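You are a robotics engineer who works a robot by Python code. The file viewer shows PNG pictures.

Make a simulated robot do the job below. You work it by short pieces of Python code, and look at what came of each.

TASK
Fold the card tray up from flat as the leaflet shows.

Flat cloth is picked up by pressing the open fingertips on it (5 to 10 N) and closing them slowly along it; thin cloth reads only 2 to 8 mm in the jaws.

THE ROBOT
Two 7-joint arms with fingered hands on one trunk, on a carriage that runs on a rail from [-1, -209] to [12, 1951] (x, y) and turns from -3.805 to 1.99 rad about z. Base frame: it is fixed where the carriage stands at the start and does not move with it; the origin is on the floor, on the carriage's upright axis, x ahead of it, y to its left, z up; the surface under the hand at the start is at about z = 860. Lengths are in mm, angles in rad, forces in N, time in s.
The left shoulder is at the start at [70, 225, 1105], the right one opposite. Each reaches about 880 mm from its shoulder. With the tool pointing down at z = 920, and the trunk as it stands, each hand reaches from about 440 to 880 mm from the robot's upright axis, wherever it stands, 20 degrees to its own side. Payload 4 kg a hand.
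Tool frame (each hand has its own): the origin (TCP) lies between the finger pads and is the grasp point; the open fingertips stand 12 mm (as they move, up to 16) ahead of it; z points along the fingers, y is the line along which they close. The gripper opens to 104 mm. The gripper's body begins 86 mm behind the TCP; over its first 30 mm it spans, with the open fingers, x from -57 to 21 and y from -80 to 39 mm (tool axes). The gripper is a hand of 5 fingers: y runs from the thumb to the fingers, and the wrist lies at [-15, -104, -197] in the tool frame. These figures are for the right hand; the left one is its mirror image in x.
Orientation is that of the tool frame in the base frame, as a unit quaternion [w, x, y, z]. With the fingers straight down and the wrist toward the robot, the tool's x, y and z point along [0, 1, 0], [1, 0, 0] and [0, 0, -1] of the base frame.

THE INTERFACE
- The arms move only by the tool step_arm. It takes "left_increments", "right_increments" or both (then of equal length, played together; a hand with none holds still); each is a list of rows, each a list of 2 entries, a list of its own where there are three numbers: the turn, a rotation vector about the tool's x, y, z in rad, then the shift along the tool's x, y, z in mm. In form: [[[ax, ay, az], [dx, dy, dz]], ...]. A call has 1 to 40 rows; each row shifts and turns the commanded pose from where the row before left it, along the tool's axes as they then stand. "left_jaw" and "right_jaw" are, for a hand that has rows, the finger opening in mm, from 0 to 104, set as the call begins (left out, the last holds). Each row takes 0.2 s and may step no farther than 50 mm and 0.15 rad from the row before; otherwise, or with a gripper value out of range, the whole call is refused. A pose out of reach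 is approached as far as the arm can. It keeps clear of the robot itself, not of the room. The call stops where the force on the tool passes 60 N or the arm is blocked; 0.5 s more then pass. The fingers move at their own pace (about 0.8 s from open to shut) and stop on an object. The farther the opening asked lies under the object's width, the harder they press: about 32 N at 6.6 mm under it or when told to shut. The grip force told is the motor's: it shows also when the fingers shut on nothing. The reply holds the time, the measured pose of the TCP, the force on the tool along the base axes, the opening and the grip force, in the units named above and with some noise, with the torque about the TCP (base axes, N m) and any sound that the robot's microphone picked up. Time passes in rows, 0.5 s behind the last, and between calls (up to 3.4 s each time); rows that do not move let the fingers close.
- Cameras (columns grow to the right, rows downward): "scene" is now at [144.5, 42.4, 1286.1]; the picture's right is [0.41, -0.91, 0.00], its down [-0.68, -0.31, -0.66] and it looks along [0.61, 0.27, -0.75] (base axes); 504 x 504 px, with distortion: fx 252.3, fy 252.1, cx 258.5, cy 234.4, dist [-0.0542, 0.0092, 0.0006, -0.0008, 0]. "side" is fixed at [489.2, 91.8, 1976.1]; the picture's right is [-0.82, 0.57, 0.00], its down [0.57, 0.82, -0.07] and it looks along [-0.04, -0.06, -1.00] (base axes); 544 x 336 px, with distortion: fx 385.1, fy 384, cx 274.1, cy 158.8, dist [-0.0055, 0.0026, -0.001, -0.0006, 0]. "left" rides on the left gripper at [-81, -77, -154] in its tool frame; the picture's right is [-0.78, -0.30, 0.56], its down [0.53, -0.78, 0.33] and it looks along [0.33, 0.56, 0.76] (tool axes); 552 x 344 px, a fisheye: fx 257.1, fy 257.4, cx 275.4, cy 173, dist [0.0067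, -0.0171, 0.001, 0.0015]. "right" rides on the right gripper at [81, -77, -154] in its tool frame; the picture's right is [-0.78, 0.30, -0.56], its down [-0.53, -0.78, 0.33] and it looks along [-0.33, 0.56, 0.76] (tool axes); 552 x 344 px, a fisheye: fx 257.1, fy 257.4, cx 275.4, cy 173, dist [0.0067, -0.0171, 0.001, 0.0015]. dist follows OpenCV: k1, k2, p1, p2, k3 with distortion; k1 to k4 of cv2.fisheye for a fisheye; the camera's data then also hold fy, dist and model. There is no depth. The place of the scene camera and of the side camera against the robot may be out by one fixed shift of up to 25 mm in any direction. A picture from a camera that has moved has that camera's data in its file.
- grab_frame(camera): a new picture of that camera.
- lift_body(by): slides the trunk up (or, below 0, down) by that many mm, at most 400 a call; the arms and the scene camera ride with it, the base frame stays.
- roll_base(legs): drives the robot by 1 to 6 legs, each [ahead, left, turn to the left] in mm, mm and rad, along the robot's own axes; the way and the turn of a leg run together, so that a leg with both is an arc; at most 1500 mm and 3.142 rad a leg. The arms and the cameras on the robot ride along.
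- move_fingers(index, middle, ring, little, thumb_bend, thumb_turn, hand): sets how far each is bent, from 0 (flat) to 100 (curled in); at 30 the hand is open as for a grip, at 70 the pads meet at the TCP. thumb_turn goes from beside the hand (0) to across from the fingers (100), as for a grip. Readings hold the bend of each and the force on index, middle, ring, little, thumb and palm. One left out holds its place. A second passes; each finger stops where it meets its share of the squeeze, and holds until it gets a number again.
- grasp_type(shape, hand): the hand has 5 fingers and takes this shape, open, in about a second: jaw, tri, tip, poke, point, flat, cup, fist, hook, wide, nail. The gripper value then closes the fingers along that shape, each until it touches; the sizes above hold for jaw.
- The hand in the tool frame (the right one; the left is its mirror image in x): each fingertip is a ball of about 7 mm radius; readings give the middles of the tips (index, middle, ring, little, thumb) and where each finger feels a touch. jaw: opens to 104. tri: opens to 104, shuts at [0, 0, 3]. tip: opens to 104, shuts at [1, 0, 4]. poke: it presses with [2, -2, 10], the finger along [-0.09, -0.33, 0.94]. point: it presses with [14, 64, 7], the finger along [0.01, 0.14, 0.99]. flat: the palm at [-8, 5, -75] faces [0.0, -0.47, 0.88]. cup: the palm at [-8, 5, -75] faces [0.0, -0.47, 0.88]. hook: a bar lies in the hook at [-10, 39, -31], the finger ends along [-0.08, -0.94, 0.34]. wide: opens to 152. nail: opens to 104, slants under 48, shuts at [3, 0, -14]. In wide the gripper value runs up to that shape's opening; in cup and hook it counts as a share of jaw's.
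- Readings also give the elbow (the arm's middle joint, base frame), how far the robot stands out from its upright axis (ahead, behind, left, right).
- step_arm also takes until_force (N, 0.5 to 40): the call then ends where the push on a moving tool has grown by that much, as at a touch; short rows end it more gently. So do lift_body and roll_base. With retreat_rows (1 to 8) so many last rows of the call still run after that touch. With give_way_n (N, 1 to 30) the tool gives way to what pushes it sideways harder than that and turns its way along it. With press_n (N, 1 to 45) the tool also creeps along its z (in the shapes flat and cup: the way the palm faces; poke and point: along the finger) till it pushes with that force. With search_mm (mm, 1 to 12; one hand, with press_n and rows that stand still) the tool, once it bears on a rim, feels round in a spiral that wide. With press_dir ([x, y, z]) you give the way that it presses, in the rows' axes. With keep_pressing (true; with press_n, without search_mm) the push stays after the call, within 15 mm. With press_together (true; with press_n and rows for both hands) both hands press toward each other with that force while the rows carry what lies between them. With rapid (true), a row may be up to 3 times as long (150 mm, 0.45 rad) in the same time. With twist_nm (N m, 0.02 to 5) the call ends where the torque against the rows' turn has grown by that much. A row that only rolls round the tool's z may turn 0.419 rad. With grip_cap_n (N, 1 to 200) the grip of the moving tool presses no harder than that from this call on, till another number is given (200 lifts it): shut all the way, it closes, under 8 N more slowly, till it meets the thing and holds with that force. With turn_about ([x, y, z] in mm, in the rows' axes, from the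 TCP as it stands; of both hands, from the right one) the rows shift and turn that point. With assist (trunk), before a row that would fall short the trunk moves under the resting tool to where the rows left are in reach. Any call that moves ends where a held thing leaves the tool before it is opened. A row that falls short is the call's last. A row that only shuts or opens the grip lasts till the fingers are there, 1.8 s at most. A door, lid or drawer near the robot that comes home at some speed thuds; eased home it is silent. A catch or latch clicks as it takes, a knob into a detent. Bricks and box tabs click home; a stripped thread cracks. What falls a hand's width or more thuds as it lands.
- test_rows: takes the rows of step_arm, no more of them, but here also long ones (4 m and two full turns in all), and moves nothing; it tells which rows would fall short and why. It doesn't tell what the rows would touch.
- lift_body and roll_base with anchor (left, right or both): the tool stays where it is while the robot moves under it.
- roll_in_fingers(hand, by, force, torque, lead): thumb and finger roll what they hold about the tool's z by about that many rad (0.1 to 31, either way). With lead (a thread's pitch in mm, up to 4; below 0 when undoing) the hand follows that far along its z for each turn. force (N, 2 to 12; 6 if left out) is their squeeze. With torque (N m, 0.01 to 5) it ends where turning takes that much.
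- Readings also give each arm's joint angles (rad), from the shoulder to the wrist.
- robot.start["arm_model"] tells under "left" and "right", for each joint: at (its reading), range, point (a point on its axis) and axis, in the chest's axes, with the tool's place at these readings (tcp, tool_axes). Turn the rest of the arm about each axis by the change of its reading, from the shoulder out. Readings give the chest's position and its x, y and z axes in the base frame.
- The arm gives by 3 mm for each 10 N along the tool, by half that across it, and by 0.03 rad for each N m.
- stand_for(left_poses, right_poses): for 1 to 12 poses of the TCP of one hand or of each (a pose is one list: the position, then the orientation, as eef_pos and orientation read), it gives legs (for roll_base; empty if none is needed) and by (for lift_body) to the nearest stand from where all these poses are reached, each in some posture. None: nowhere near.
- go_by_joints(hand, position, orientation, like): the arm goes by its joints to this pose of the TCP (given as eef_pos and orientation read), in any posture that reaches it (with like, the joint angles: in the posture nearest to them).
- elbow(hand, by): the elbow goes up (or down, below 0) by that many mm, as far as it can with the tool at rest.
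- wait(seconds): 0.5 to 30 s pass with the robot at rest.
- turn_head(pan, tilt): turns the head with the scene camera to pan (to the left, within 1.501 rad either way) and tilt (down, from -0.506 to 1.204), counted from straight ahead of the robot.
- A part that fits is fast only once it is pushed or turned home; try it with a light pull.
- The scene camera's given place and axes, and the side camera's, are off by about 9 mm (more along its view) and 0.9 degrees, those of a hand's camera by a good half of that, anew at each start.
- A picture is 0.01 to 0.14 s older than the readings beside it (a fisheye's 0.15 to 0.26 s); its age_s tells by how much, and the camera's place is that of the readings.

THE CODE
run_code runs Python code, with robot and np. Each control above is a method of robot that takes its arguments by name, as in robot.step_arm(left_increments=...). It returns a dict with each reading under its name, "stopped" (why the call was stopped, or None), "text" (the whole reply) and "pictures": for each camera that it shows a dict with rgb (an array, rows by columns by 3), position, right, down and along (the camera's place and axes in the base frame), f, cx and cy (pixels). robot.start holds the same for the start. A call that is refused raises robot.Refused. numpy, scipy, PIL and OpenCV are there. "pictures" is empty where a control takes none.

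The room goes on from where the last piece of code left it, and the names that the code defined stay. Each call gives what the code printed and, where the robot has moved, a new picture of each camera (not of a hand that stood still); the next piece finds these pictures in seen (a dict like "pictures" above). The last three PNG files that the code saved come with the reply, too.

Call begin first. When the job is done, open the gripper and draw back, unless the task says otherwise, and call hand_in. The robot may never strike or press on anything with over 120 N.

Request:
begin()

```text
The code runs in /workdir/runs/start0.
time: 0.0
left_eef_pos: [457.9, 401.2, 1160.3]
left_orientation: [0.0, 0.707, 0.707, 0.0]
left_contact_force: [-0.6, -0.5, -0.2]
left_moment: [0.01, -0.02, -0.02]
left_opening: 103.6
left_grip_force: 0.0
left_shape: jaw
left_bend: [30.0, 30.0, 30.0, 30.0, 30.0, 97.0]
left_finger forces: [0.0, 0.1, 0.0, 0.1, 0.0, 0.1]
left_fingertips: [[-6.0, 57.4, 2.7], [10.3, 58.7, 3.9], [28.1, 60.1, -0.2], [42.2, 57.5, -18.1], [0.1, -58.4, 2.6]]
left_joint angles: [1.347, 1.143, -0.374, 1.869, 1.347, -2.011, 0.473]
left_elbow: [216.9, 529.5, 1090.1]
right_eef_pos: [547.0, 14.0, 1179.0]
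right_orientation: [0.001, 0.707, 0.707, 0.001]
right_contact_force: [-0.3, -0.3, 0.1]
right_moment: [0.0, 0.0, 0.03]
right_opening: 103.6
right_grip_force: 0.1
right_shape: jaw
right_bend: [30.0, 30.0, 30.0, 30.0, 30.0, 97.0]
right_finger forces: [0.0, 0.0, 0.2, 0.1, 0.0, 0.0]
right_fingertips: [[5.8, 58.8, 3.1], [-11.4, 59.3, 4.3], [-28.2, 59.3, -0.9], [-43.4, 56.8, -19.1], [0.0, -59.1, 1.2]]
right_joint angles: [1.984, 0.234, -1.278, 1.491, -1.82, 1.784, -1.946]
right_elbow: [373.1, -284.1, 1246.2]
trunk travel left (down, up): [-600.0, 340.0]
robot x, y, heading: [0.5, 0.3, 0.002]
stands out: [623.0, 228.0, 2172.0, 430.0]
chest position: [0.2, -0.2, 1104.9]
chest axes: [[1.0, 0.0, 0.0], [0.0, 1.0, 0.0], [0.0, 0.0, 1.0]]
head pan, tilt: [0.422, 0.845]
at 0 s; pictures: scene, right, left, side
```

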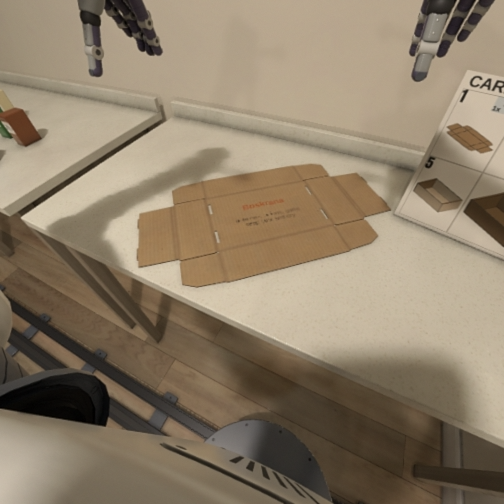

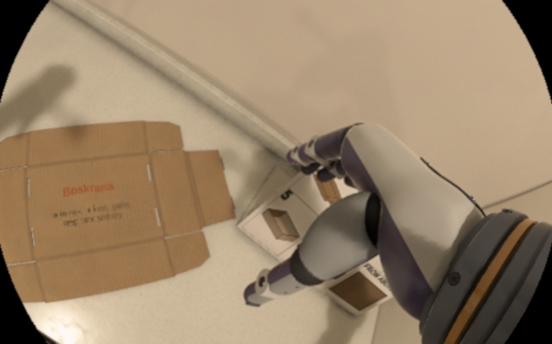

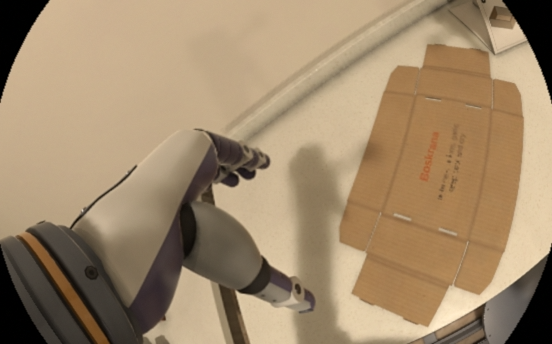

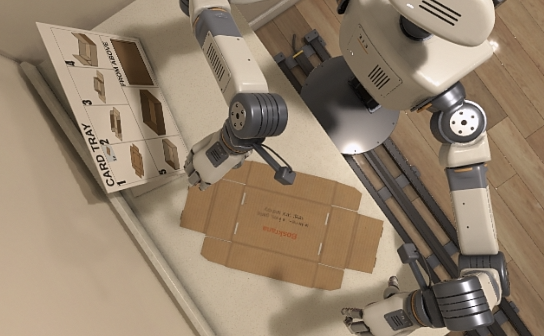

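```python
from PIL import Image
import cv2, os, time
print(os.getcwd())
print(robot.start.keys())
def save(p,name,scale=2,crop=None):
    im=Image.fromarray(p['rgb'] if isinstance(p,dict) else p)
    if crop: im=im.crop(crop)
    im=im.resize((int(im.width*scale),int(im.height*scale)),Image.LANCZOS)
    im.save(name)
P0=robot.start['pictures']
for k,v in P0.items(): print(k,{a:b for a,b in v.items() if a!='rgb'})
r=robot.turn_head(pan=-0.3,tilt=0.55)
print(r['text'])
p=robot.grab_frame(camera='scene')
print(p.keys())
save(p['pictures']['scene'],'a.png',2)
save(P0['side'],'b.png',3)
print(robot.start['arm_model'])
```

```text
/workdir/runs/start0
dict_keys(['stopped', 'text', 'time', 'left_eef_pos', 'left_orientation', 'left_contact_force', 'left_moment', 'left_opening', 'left_grip_force', 'left_shape', 'left_bend', 'left_finger forces', 'left_fingertips', 'left_joint angles', 'left_elbow', 'right_eef_pos', 'right_orientation', 'right_contact_force', 'right_moment', 'right_opening', 'right_grip_force', 'right_shape', 'right_bend', 'right_finger forces', 'right_fingertips', 'right_joint angles', 'right_elbow', 'trunk travel left (down, up)', 'robot x, y, heading', 'stands out', 'chest position', 'chest axes', 'head pan, tilt', 'pictures', 'arm_model'])
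scene {'position': array([ 144.5,   42.4, 1286.1]), 'right': array([ 0.4094, -0.9123,  0.    ]), 'down': array([-0.6818, -0.306 , -0.6645]), 'along': array([ 0.6062,  0.2721, -0.7473]), 'f': 252.3, 'cx': 258.5, 'cy': 234.4, 'fy': 252.1, 'dist': array([-0.0542,  0.0092,  0.0006, -0.0008,  0.    ]), 'model': 'radial', 'age_s': 0.029}
right {'position': array([ 470.5,   94.6, 1331.7]), 'right': array([ 0.2954, -0.7755,  0.558 ]), 'down': array([-0.7769, -0.535 , -0.3323]), 'along': array([ 0.5561, -0.3353, -0.7605]), 'f': 257.1, 'cx': 275.4, 'cy': 173.0, 'fy': 257.4, 'dist': array([ 0.0067, -0.0171,  0.001 ,  0.0015]), 'model': 'fisheye', 'age_s': 0.16}
left {'position': array([ 380.8,  318.8, 1314.2]), 'right': array([-0.2943, -0.777 , -0.5566]), 'down': array([-0.7775,  0.5333, -0.3333]), 'along': array([ 0.5558,  0.3347, -0.7609]), 'f': 257.1, 'cx': 275.4, 'cy': 173.0, 'fy': 257.4, 'dist': array([ 0.0067, -0.0171,  0.001 ,  0.0015]), 'model': 'fisheye', 'age_s': 0.204}
side {'position': array([ 489.2,   91.8, 1976.1]), 'right': array([-0.8208,  0.5712,  0.    ]), 'down': array([ 0.5698,  0.8187, -0.0707]), 'along': array([-0.0404, -0.0581, -0.9975]), 'f': 385.1, 'cx': 274.1, 'cy': 158.8, 'fy': 384.0, 'dist': array([-0.0055,  0.0026, -0.001 , -0.0006,  0.    ]), 'model': 'radial', 'age_s': 0.037}
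time: 1.5
left_eef_pos: [457.9, 401.3, 1160.3]
left_orientation: [0.0, 0.707, 0.707, 0.0]
left_contact_force: [0.5, -0.7, 0.2]
left_moment: [-0.02, 0.02, 0.0]
left_opening: 103.6
left_grip_force: 0.1
left_shape: jaw
left_bend: [30.0, 30.0, 30.0, 30.0, 30.0, 97.0]
left_finger forces: [0.0, 0.0, 0.1, 0.0, 0.1, 0.1]
left_fingertips: [[-6.0, 57.4, 2.7], [10.3, 58.7, 3.9], [28.1, 60.1, -0.2], [42.2, 57.5, -18.1], [0.1, -58.4, 2.6]]
left_joint angles: [1.347, 1.143, -0.374, 1.869, 1.347, -2.011, 0.473]
left_elbow: [216.9, 529.5, 1090.1]
right_eef_pos: [547.0, 14.0, 1179.0]
right_orientation: [0.001, 0.707, 0.707, 0.001]
right_contact_force: [0.3, -0.5, -0.7]
right_moment: [-0.02, -0.01, -0.01]
right_opening: 103.6
right_grip_force: 0.0
right_shape: jaw
right_bend: [30.0, 30.0, 30.0, 30.0, 30.0, 97.0]
right_finger forces: [0.1, 0.0, 0.0, 0.1, 0.0, 0.0]
right_fingertips: [[5.8, 58.8, 3.1], [-11.4, 59.3, 4.3], [-28.2, 59.3, -0.9], [-43.4, 56.8, -19.1], [0.0, -59.1, 1.2]]
right_joint angles: [1.984, 0.234, -1.278, 1.491, -1.82, 1.784, -1.946]
right_elbow: [373.1, -284.1, 1246.2]
trunk travel left (down, up): [-600.0, 340.0]
robot x, y, heading: [0.5, 0.3, 0.002]
stands out: [623.0, 228.0, 2172.0, 430.0]
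chest position: [0.2, -0.2, 1104.9]
chest axes: [[1.0, 0.0, 0.0], [0.0, 1.0, 0.0], [0.0, 0.0, 1.0]]
head pan, tilt: [-0.3, 0.55]
dict_keys(['stopped', 'text', 'taken', 'pictures'])
{'left': {'at': [1.34827, 1.14319, -0.3742, 1.86925, 1.34757, -2.0101, 0.47316], 'range': [[-1.15192, 2.96706], [-0.40143, 2.56563], [-2.56563, 2.56563], [0.03491, 2.51327], [-2.86234, 2.86234], [-2.00713, 2.00713], [-3.00197, 3.00197]], 'point': [[70.0, 155.0, 0.0], [70.0, 225.0, 0.0], [111.2, 317.8, -9.3], [218.1, 531.3, -14.4], [268.6, 505.6, 73.1], [352.9, 415.8, 252.6], [386.0, 415.8, 208.6]], 'axis': [[0.0, -1.0, 0.0], [0.2208, 0.0, 0.9753], [-0.4045, -0.9099, 0.0916], [0.7454, -0.3861, -0.5434], [-0.3874, 0.4125, -0.8245], [-0.364, -0.8901, -0.2743], [-0.6019, 0.0, 0.7986]], 'slides': [False, False, False, False, False, False, False], 'tcp': [457.4, 400.8, 55.3], 'tool_axes': [[0.0001, 1.0, 0.0], [1.0, -0.0001, 0.0], [0.0, 0.0, -1.0]]}, 'right': {'at': [1.98514, 0.23457, -1.27723, 1.49069, -1.8202, 1.7846, -1.94569], 'range': [[-1.15192, 2.96706], [-0.40143, 2.56563], [-2.56563, 2.56563], [0.03491, 2.51327], [-2.86234, 2.86234], [-2.00713, 2.00713], [-3.00197, 3.00197]], 'point': [[70.0, -155.0, 0.0], [70.0, -225.0, 0.0], [160.8, -248.7, 39.9], [374.4, -285.4, 140.3], [408.2, -198.4, 186.9], [442.6, -0.5, 270.6], [475.7, -0.5, 226.7]], 'axis': [[0.0, -1.0, 0.0], [0.4027, 0.0, -0.9153], [0.8903, -0.2324, 0.3917], [-0.447, -0.2815, 0.8491], [0.1581, 0.9094, 0.3847], [-0.7429, 0.3662, -0.5604], [0.6022, -0.0002, -0.7984]], 'slides': [False, False, False, False, False, False, False], 'tcp': [547.1, 14.4, 73.4], 'tool_axes': [[0.0001, 1.0, -0.0001], [1.0, -0.0001, 0.0004], [0.0004, -0.0001, -1.0]]}}
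at 1 s; pictures: scene, side, a.png, b.png
```

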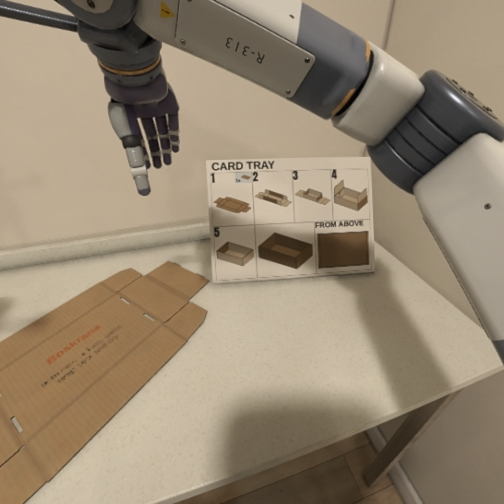

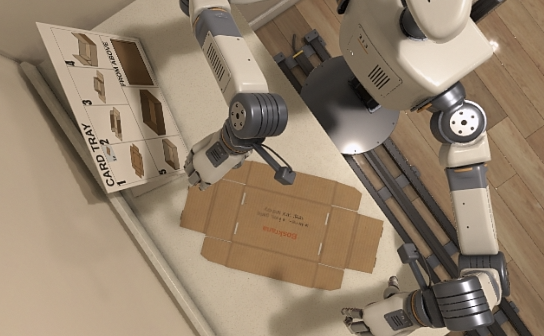

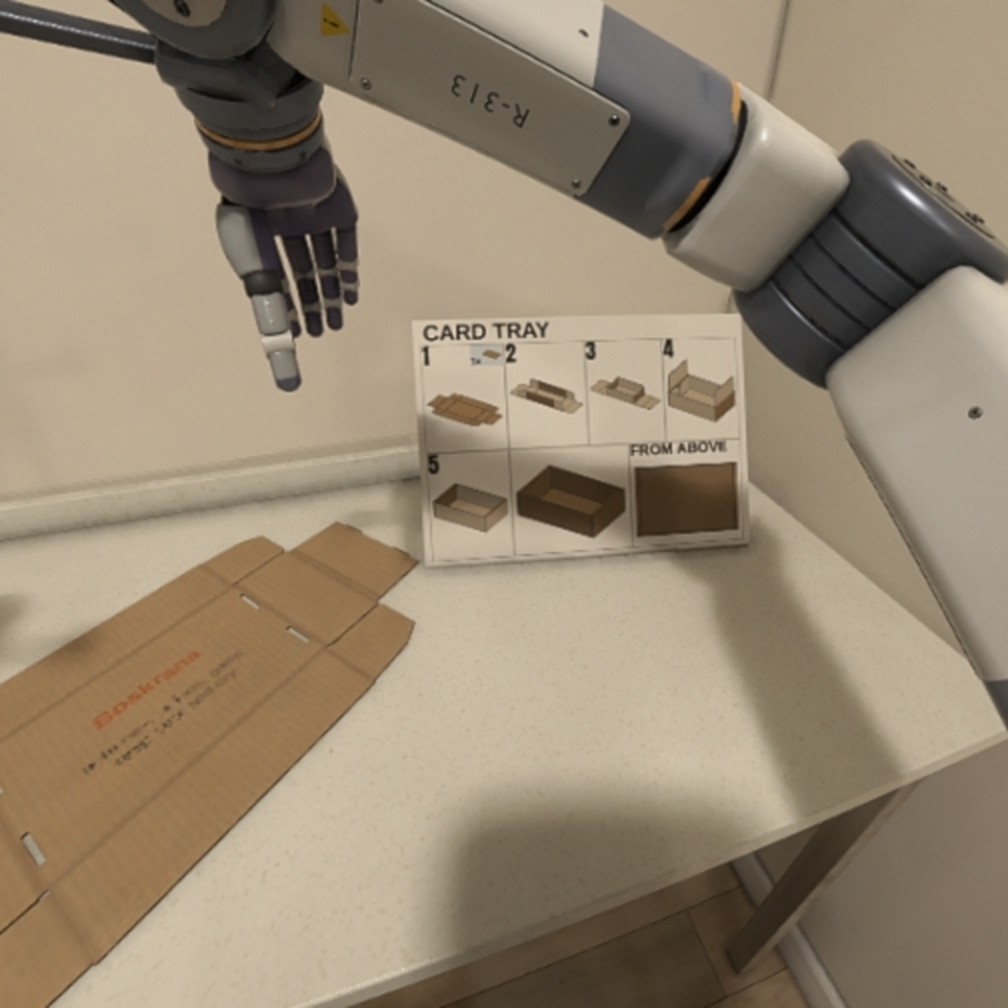

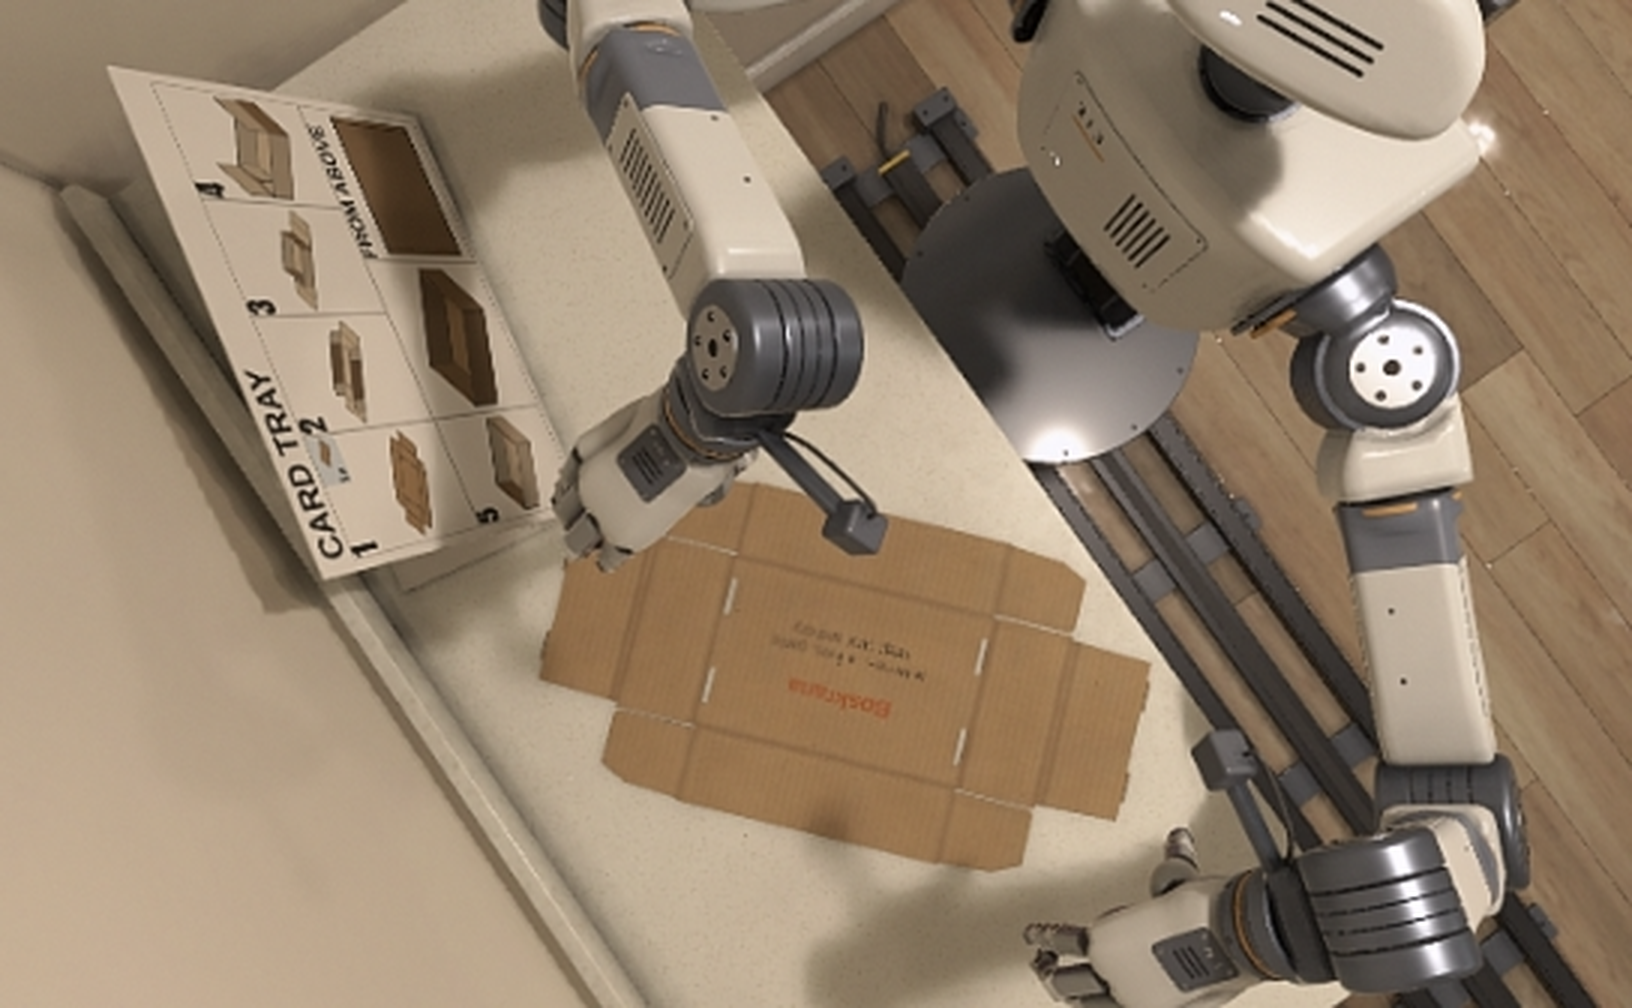

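```python
from scipy.spatial.transform import Rotation as Rot
np.set_printoptions(precision=2,suppress=True,linewidth=160)
def camK(p): return np.array([[p['f'],0,p['cx']],[0,p.get('fy',p['f']),p['cy']],[0,0,1.]])
def camR(p): return np.array([p['right'],p['down'],p['along']],float)
def proj(p,X):
    X=np.asarray(X,float).reshape(-1,3)
    c=(X-p['position'])@camR(p).T
    d=p['dist']
    if p['model']=='fisheye':
        r=np.hypot(c[:,0],c[:,1]); th=np.arctan2(r,c[:,2])
        td=th*(1+d[0]*th**2+d[1]*th**4+d[2]*th**6+d[3]*th**8)
        x=c[:,0]/np.maximum(r,1e-9)*td; y=c[:,1]/np.maximum(r,1e-9)*td
    else:
        a=c[:,0]/c[:,2]; b=c[:,1]/c[:,2]; r2=a*a+b*b
        k=1+d[0]*r2+d[1]*r2**2+d[4]*r2**3
        x=a*k+2*d[2]*a*b+d[3]*(r2+2*a*a); y=b*k+d[2]*(r2+2*b*b)+2*d[3]*a*b
        x=np.where(c[:,2]>0,x,1e3)
    return np.c_[p['f']*x+p['cx'],p['fy']*y+p['cy']]
def ray(p,uv):
    uv=np.asarray(uv,float).reshape(-1,1,2)
    if p['model']=='fisheye': n=cv2.fisheye.undistortPoints(uv,camK(p),np.array(p['dist'],float))
    else: n=cv2.undistortPoints(uv,camK(p),np.array(p['dist'],float))
    n=n.reshape(-1,2); d=np.c_[n,np.ones(len(n))]@camR(p)
    return d/np.linalg.norm(d,axis=1,keepdims=True)
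def onz(p,uv,z=860):
    d=ray(p,uv); t=(z-p['position'][2])/d[:,2]
    return p['position']+d*t[:,None]
def tri(obs):
    A=np.zeros((3,3));b=np.zeros(3)
    for p,uv in obs:
        d=ray(p,uv)[0]; M=np.eye(3)-np.outer(d,d); A+=M;b+=M@p['position']
    X=np.linalg.solve(A,b)
    return X,[np.round(proj(p,X)[0]-np.array(uv),1) for p,uv in obs]
def warp(p,O,U,V,w,h,s=2):
    # picture of plane O+u*U+v*V, u in 0..w mm , v in 0..h mm
    u,v=np.meshgrid(np.arange(int(w*s))/s,np.arange(int(h*s))/s)
    X=np.array(O)+u[...,None]*np.array(U)+v[...,None]*np.array(V)
    q=proj(p,X.reshape(-1,3)).reshape(u.shape+(2,)).astype(np.float32)
    return cv2.remap(np.ascontiguousarray(p['rgb']),q[...,0],q[...,1],cv2.INTER_CUBIC)
def top(p,x0=200,x1=800,y0=-300,y1=600,z=860,s=1.5,grid=100):
    im=warp(p,[x1,y1,z],[0,-1,0],[-1,0,0],y1-y0,x1-x0,s).copy()
    for x in range(int(np.ceil(x0/grid)*grid),int(x1)+1,grid):
        for y in range(int(np.ceil(y0/grid)*grid),int(y1)+1,grid):
            c=(int((y1-y)*s),int((x1-x)*s)); cv2.drawMarker(im,c,(0,0,255),cv2.MARKER_CROSS,8,1)
            cv2.putText(im,f"{x},{y}",(c[0]+2,c[1]-3),0,0.35,(0,0,200),1)
    return im
def grab(c): return robot.grab_frame(camera=c)['pictures'][c]
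def avg(c,n=4):
    ps=[grab(c) for _ in range(n)]; p=dict(ps[-1]); p['rgb']=np.mean([q['rgb'] for q in ps],0).round().astype(np.uint8); return p
save(top(P0['scene']),'a.png',1); save(top(P0['side']),'b.png',1)
save(avg('scene'),'c.png',7,(200,150,385,290))
```

```text
at 1 s; pictures: a.png, b.png, c.png
```

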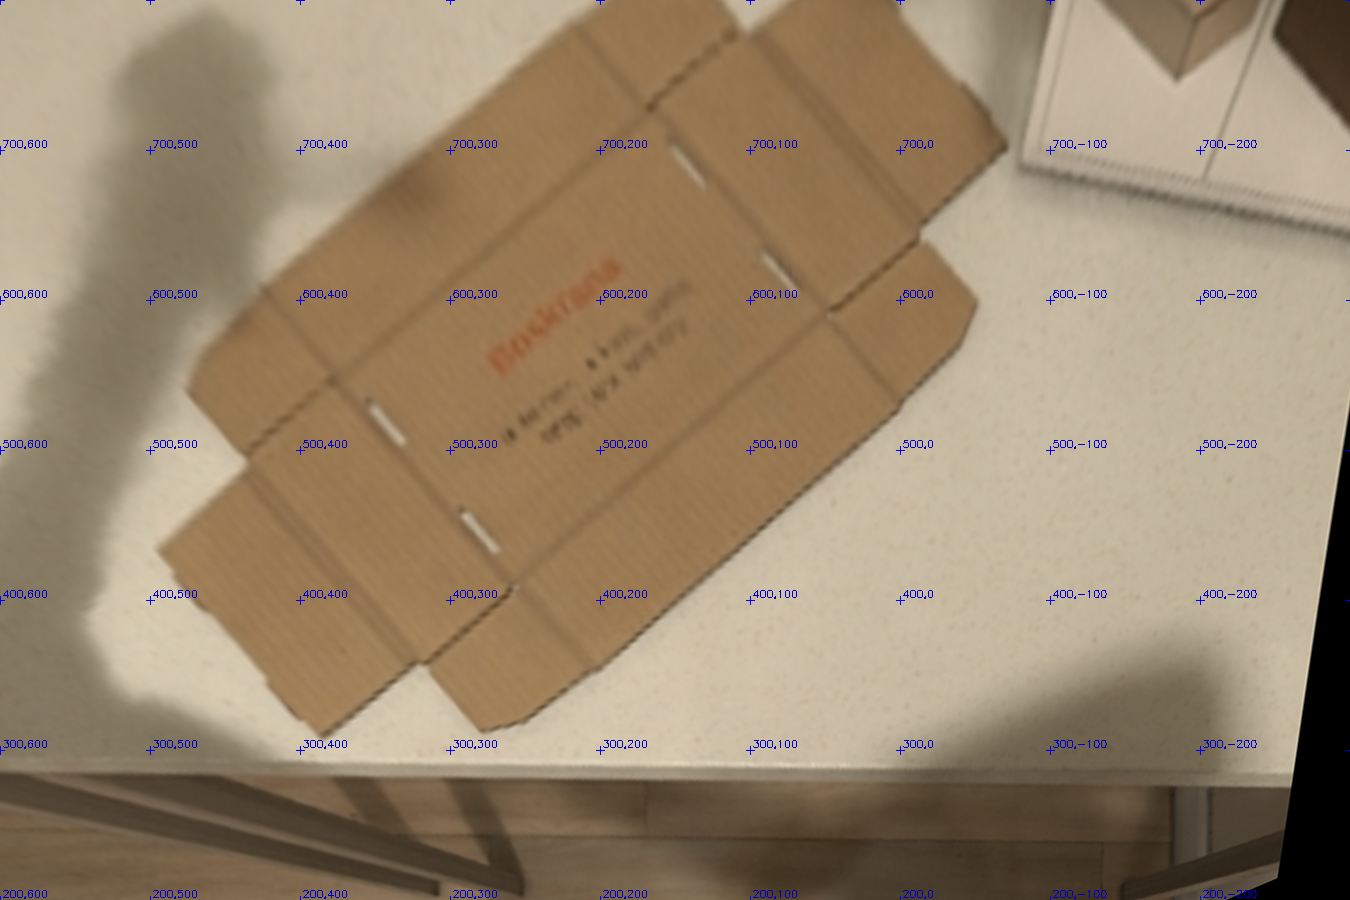

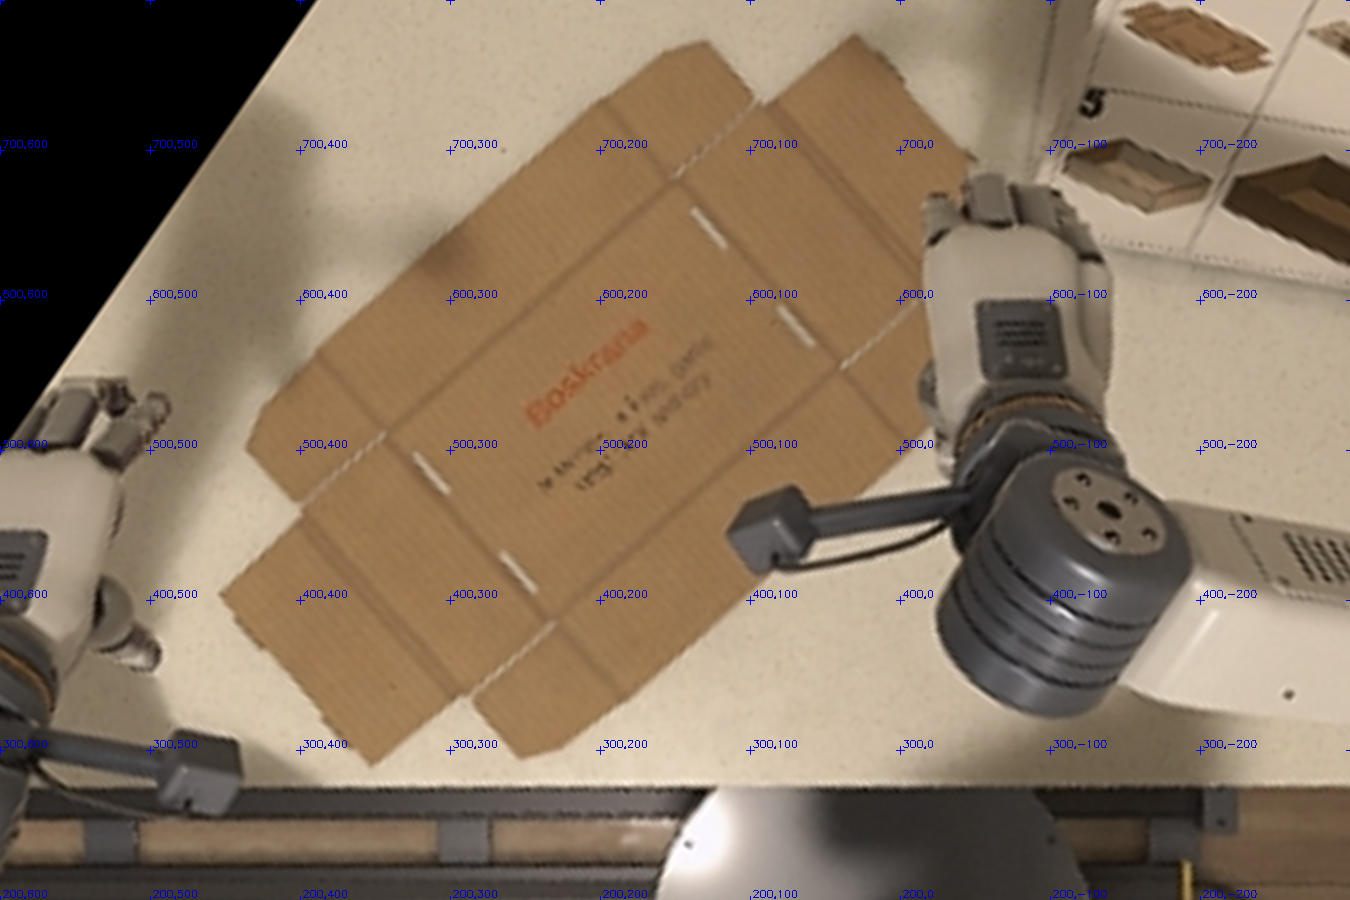

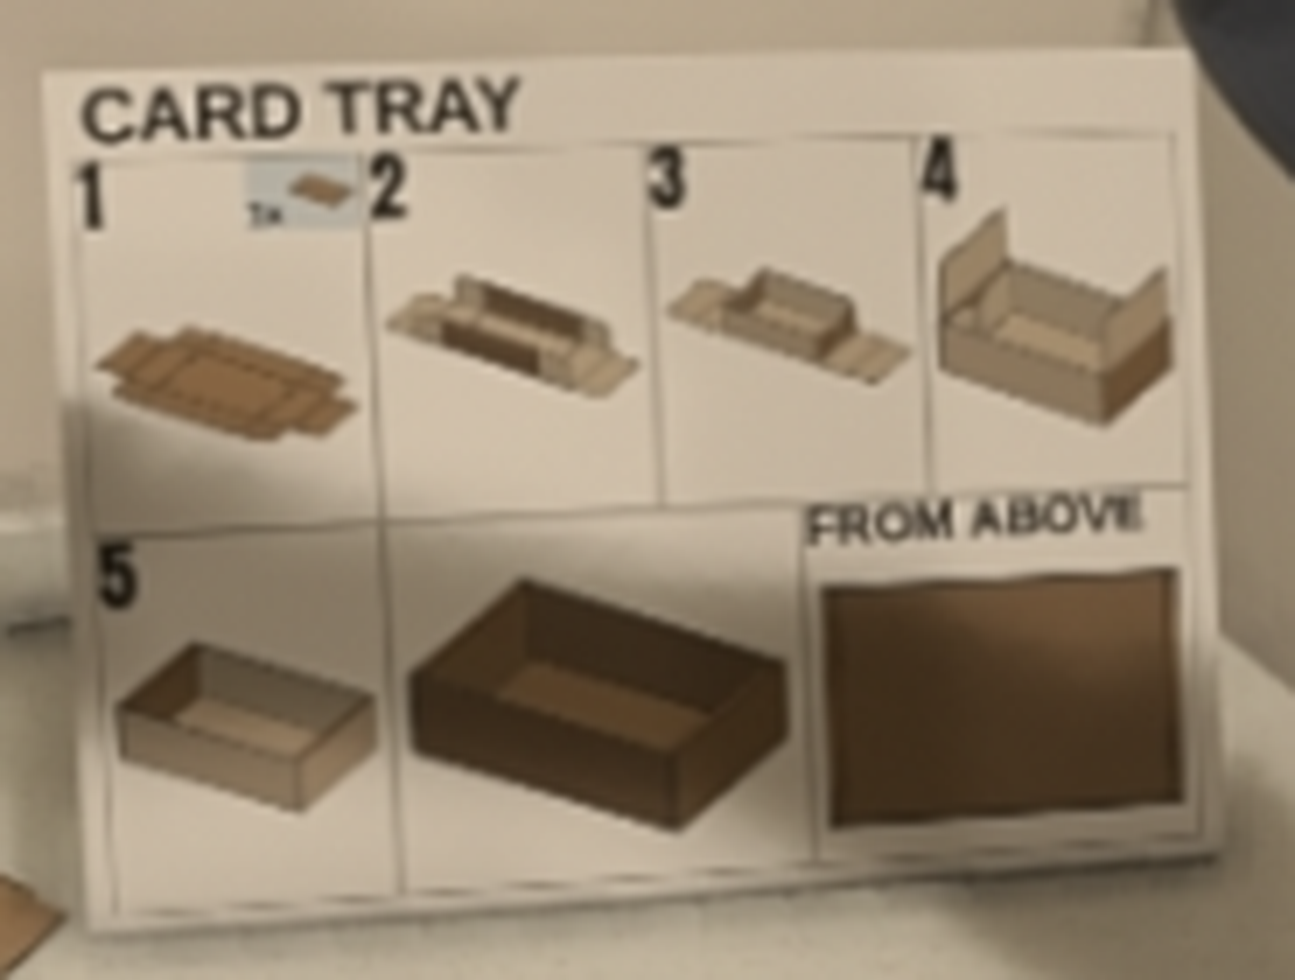

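```python
S={'r':robot.start}
def upd(r):
    if 'left_eef_pos' in r: S['r']=r
    return r
def q2R(q): return Rot.from_quat([q[1],q[2],q[3],q[0]]).as_matrix()
def R2q(R):
    q=Rot.from_matrix(R).as_quat(); return [float(q[3]),float(q[0]),float(q[1]),float(q[2])]
def pose(h,r=None):
    r=r or S['r']; return np.array(r[h+'_eef_pos'],float),q2R(r[h+'_orientation'])
def tips(h,r=None):
    r=r or S['r']; p,R=pose(h,r); return p+np.array(r[h+'_fingertips'])@R.T
RD=np.array([[0,1,0],[1,0,0],[0,0,-1.]]).T
def Rz(d): return Rot.from_euler('z',d,degrees=True).as_matrix()
def Ry(d): return Rot.from_euler('y',d,degrees=True).as_matrix()
def Rx(d): return Rot.from_euler('x',d,degrees=True).as_matrix()
def interp(p0,R0,p1,R1,n):
    rv=Rot.from_matrix(R0.T@R1).as_rotvec()
    return [(p0+(p1-p0)*k/n, R0@Rot.from_rotvec(rv*k/n).as_matrix()) for k in range(1,n+1)]
def nsteps(p0,R0,p1,R1,step,ang):
    return max(1,int(np.ceil(max(np.linalg.norm(p1-p0)/step,Rot.from_matrix(R0.T@R1).magnitude()/ang))))
def rows_of(p0,R0,path):
    rows=[]
    for p,R in path:
        rows.append([[float(x) for x in Rot.from_matrix(R0.T@R).as_rotvec()],[float(x) for x in R0.T@(p-p0)]]); p0,R0=p,R
    return rows
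def brief(r,hands=('left','right')):
    out=[f"t={r['time']} stopped={r['stopped']}"]
    for h in hands:
        out.append(f" {h}: p={r[h+'_eef_pos']} q={r[h+'_orientation']} F={r[h+'_contact_force']} M={r[h+'_moment']} open={r[h+'_opening']} ff={r[h+'_finger forces']}")
    known=set(robot.start.keys())
    for l in r['text'].split('\n'):
        k=l.split(':')[0]
        if k not in known and l.strip(): out.append('  > '+l)
    print('\n'.join(out))
def mkpath(h,wps,step=30,ang=0.12):
    p0,R0=pose(h); path=[]
    for w in wps:
        if isinstance(w,tuple): p1,R1=w
        else: p1,R1=w,None
        p1=np.array(p0 if p1 is None else p1,float); R1=R0 if R1 is None else R1
        path+=interp(p0,R0,p1,R1,nsteps(p0,R0,p1,R1,step,ang)); p0,R0=p1,R1
    return path
ZR=[[0,0,0],[0,0,0]]
def mv(left=None,right=None,step=30,ang=0.12,quiet=False,test=False,hold=0,**kw):
    rows={}
    for h,w in (('left',left),('right',right)):
        if w is not None: rows[h]=rows_of(*pose(h),mkpath(h,w,step,ang))+[ZR]*hold
    n=max(len(v) for v in rows.values())
    for h in rows: rows[h]+= [ZR]*(n-len(rows[h]))
    if test:
        print(robot.test_rows(**{h+'_increments':v[:40] for h,v in rows.items()})['text']); return
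    for i in range(0,n,40):
        r=upd(robot.step_arm(**{h+'_increments':v[i:i+40] for h,v in rows.items()},**kw))
        if r['stopped']: break
    if not quiet: brief(r,tuple(rows))
    return r
save(top(P0['left'],x1=850),'a.png',1); save(top(P0['right'],x1=850),'b.png',1)
```

```text
at 1 s; pictures: a.png, b.png
```

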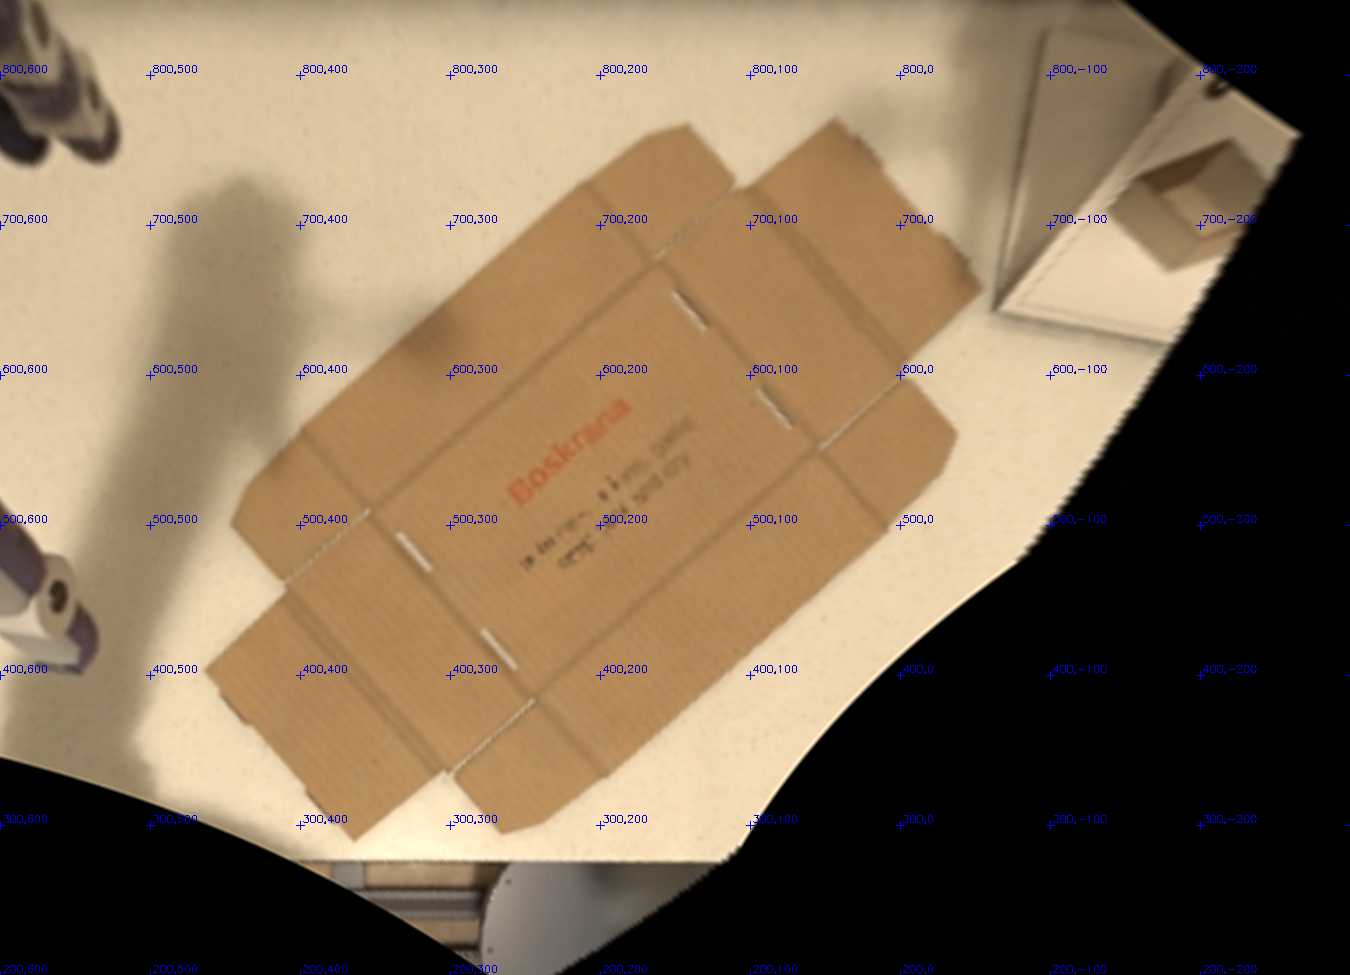

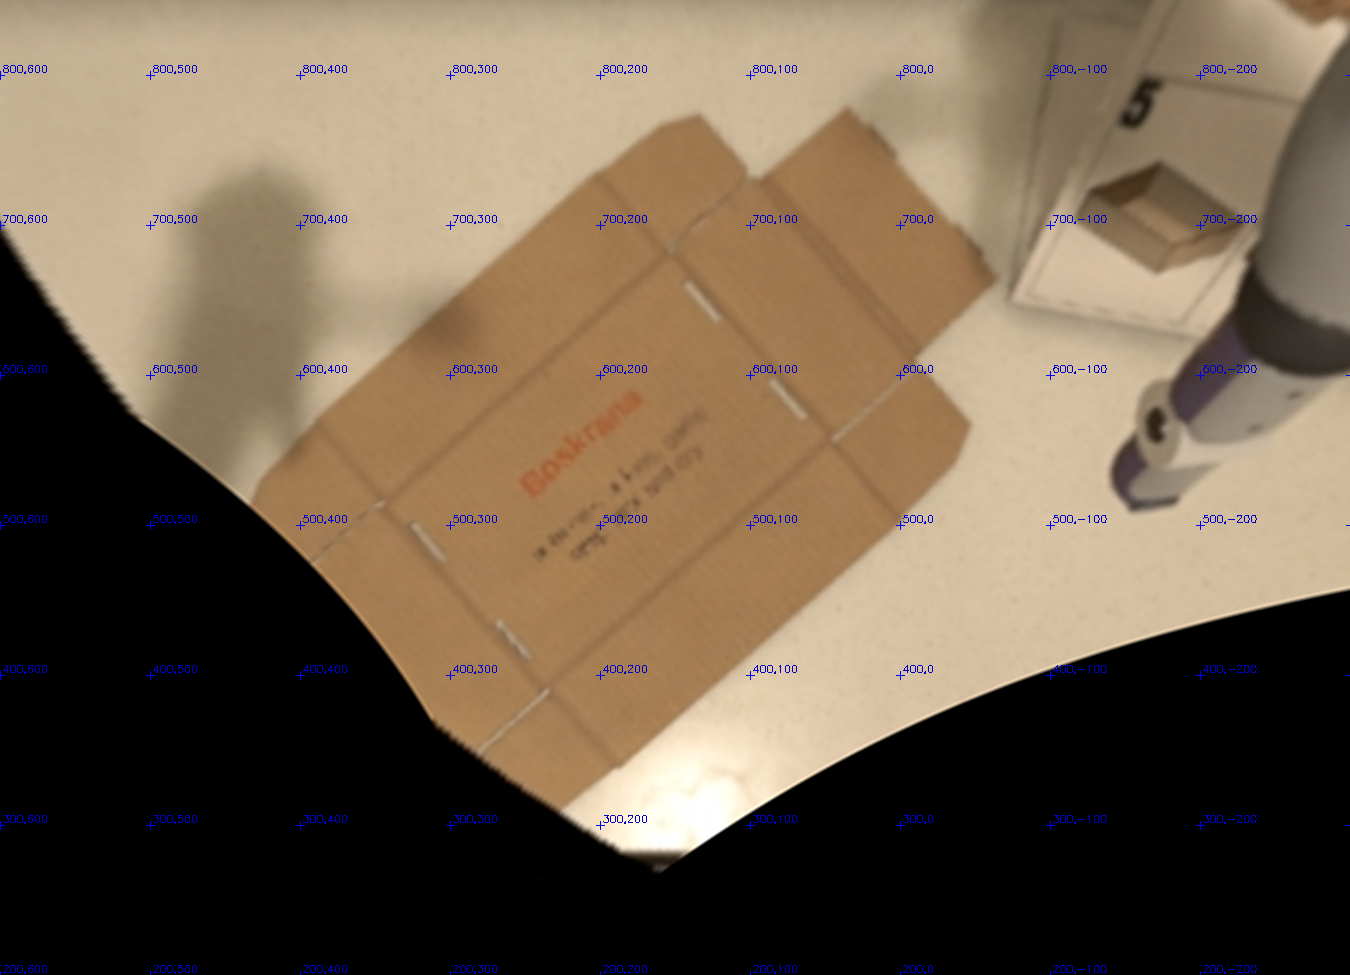

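```python
CAL=[]
def rec(c):
    p=avg(c,2); p['cam']=c; p['r']=S['r']; CAL.append(p); return p
for c in ('scene','left','right','side'):
    p=dict(P0[c]); p['cam']=c; p['r']=robot.start; CAL.append(p)
r=upd(robot.roll_base(legs=[[0,200,0]])); brief(r); print(r['robot x, y, heading'])
r=upd(robot.turn_head(pan=0,tilt=0.9))
mv(left=[([500,440,1100],RD)],right=[([520,-10,1100],RD)],hold=2)
for c in ('scene','left','right','side'): rec(c)
print(S['r']['text'])
```

```text
t=3.7 stopped=None
 left: p=[457.6, 597.9, 1160.4] q=[0.0, 0.706, 0.708, 0.001] F=[-0.5, -0.4, 0.0] M=[0.01, -0.02, 0.02] open=103.6 ff=[0.0, 0.0, 0.1, 0.0, 0.0, 0.1]
 right: p=[547.6, 211.8, 1178.6] q=[0.0, 0.705, 0.709, 0.001] F=[-0.9, -0.7, -0.2] M=[0.03, -0.02, 0.02] open=103.6 ff=[0.1, 0.0, 0.0, 0.0, 0.0, 0.0]
[1.8, 196.6, 0.004]
t=7.4 stopped=None
 left: p=[499.9, 438.4, 1100.6] q=[0.0, 0.706, 0.708, 0.001] F=[0.6, -0.5, -0.1] M=[0.03, 0.0, 0.01] open=103.6 ff=[0.0, 0.0, 0.1, 0.0, 0.1, 0.1]
 right: p=[518.5, -11.4, 1100.5] q=[0.0, 0.709, 0.706, 0.0] F=[-0.6, -0.3, -0.6] M=[0.03, -0.03, -0.01] open=103.6 ff=[0.0, 0.0, 0.0, 0.0, 0.0, 0.0]
  > left_mean force: [0.14, -0.05, 0.3]
  > right_mean force: [-0.03, -0.16, 0.04]
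  > left joints allow a turn about the tool's z of: [2.967, -2.443]
  > right joints allow a turn about the tool's z of: [2.443, -0.698]
time: 7.4
left_eef_pos: [499.9, 438.4, 1100.6]
left_orientation: [0.0, 0.706, 0.708, 0.001]
left_contact_force: [0.6, -0.5, -0.1]
left_mean force: [0.14, -0.05, 0.3]
left_moment: [0.03, 0.0, 0.01]
left_opening: 103.6
left_grip_force: 0.1
left_shape: jaw
left_bend: [30.0, 30.0, 30.0, 30.0, 30.0, 97.0]
left_finger forces: [0.0, 0.0, 0.1, 0.0, 0.1, 0.1]
left_fingertips: [[-6.0, 57.4, 2.7], [10.3, 58.7, 3.9], [28.1, 60.1, -0.2], [42.2, 57.5, -18.1], [0.1, -58.4, 2.6]]
left_joint angles: [1.606, 0.967, -0.951, 2.04, 1.312, -1.801, 0.939]
left_elbow: [275.3, 691.3, 1124.2]
right_eef_pos: [518.5, -11.4, 1100.5]
right_orientation: [0.0, 0.709, 0.706, 0.0]
right_contact_force: [-0.6, -0.3, -0.6]
right_mean force: [-0.03, -0.16, 0.04]
right_moment: [0.03, -0.03, -0.01]
right_opening: 103.6
right_grip_force: 0.2
right_shape: jaw
right_bend: [30.0, 30.0, 30.0, 30.0, 30.0, 97.0]
right_finger forces: [0.0, 0.0, 0.0, 0.0, 0.0, 0.0]
right_fingertips: [[5.8, 58.8, 3.1], [-11.4, 59.3, 4.3], [-28.2, 59.3, -0.9], [-43.4, 56.8, -19.1], [0.0, -59.1, 1.2]]
right_joint angles: [1.861, 0.934, -1.292, 1.993, -1.77, 1.649, -2.112]
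right_elbow: [282.1, -291.1, 1172.5]
left joints allow a turn about the tool's z of: [2.967, -2.443]
right joints allow a turn about the tool's z of: [2.443, -0.698]
trunk travel left (down, up): [-600.0, 340.0]
robot x, y, heading: [1.8, 196.7, 0.004]
stands out: [592.0, 228.0, 1976.0, 627.0]
chest position: [1.8, 196.9, 1103.5]
chest axes: [[1.0, 0.004, 0.0001], [-0.004, 1.0, 0.0003], [-0.0001, -0.0003, 1.0]]
head pan, tilt: [0.002, 0.901]
at 7 s; pictures: scene, right, left, side
```

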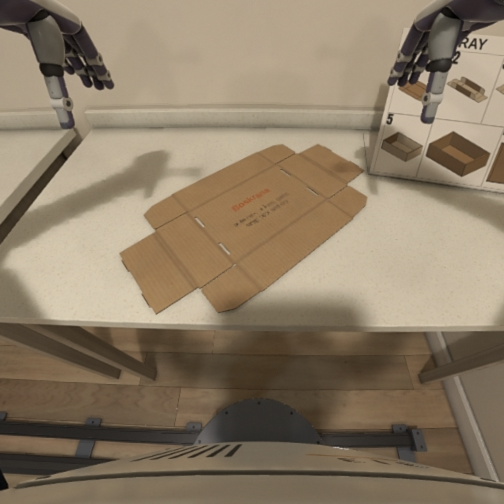

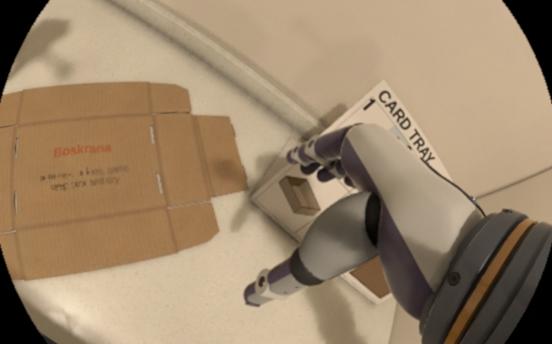

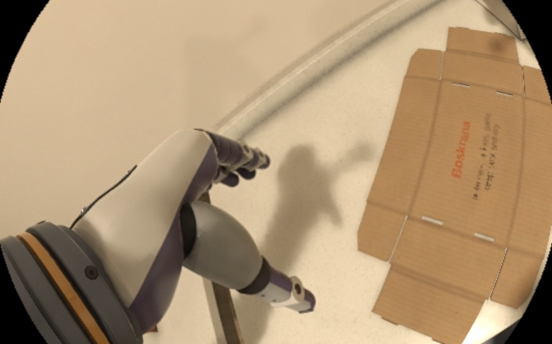

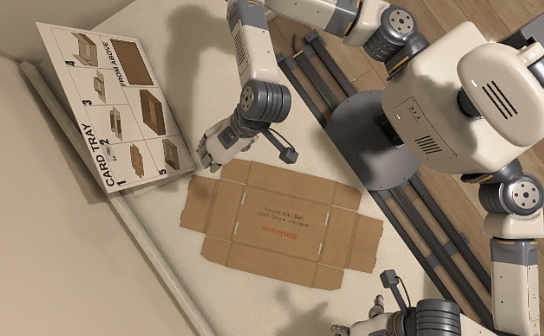

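```python
mv(left=[([480,400,1060],Rz(-45)@RD)],right=[([560,40,1060],Rz(45)@RD)],hold=2)
a=rec('left');b=rec('right')
mv(left=[([560,400,1000],Rz(-60)@Ry(-20)@RD)],right=[([600,60,1000],Rz(60)@Ry(-20)@RD)],hold=2)
rec('left');rec('right')
print(S['r']['left_joint angles'],S['r']['right_joint angles'])
save(np.hstack([a['rgb'],b['rgb']]),'a.png',1.3)
```

```text
t=9.7 stopped=None
 left: p=[480.5, 400.4, 1059.6] q=[0.001, 0.924, 0.382, 0.0] F=[0.2, 1.1, 0.3] M=[0.03, -0.02, -0.01] open=103.6 ff=[0.0, 0.1, 0.1, 0.0, 0.0, 0.0]
 right: p=[559.5, 40.4, 1060.7] q=[-0.001, 0.381, 0.925, -0.002] F=[0.0, -0.2, 0.0] M=[0.0, 0.01, 0.0] open=103.6 ff=[0.0, 0.1, 0.1, 0.0, 0.0, 0.0]
  > left_mean force: [-0.1, 0.25, 0.03]
  > right_mean force: [0.12, -0.08, -0.31]
  > left joints allow a turn about the tool's z of: [2.967, -3.142]
  > right joints allow a turn about the tool's z of: [3.316, 0.0]
t=10.4 stopped=None
 left: p=[498.4, 398.6, 1044.0] q=[0.044, 0.935, 0.352, 0.011] F=[0.4, -0.2, 0.0] M=[0.0, 0.01, -0.02] open=103.6 ff=[0.0, 0.1, 0.0, 0.0, 0.2, 0.1]
 right: p=[562.6, 42.1, 1056.0] q=[0.004, 0.377, 0.926, 0.01] F=[1.1, -0.4, -0.1] M=[0.01, -0.01, -0.03] open=103.6 ff=[0.0, 0.0, 0.0, 0.0, 0.0, 0.0]
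  > right hand out of reach, approached as far as the arm can: row 1 (row 1: joint 7 at its end (1 is at the shoulder); short by 15.0 mm and 0.087 rad)
  > left joints allow a turn about the tool's z of: [2.967, -3.142]
  > right joints allow a turn about the tool's z of: [3.491, 0.0]
[1.288, 1.058, -0.833, 2.007, 1.62, -1.34, 0.063] [1.564, 0.853, -1.141, 1.773, -1.578, 1.326, -3.004]
at 10 s; pictures: scene, right, left, side, a.png
```

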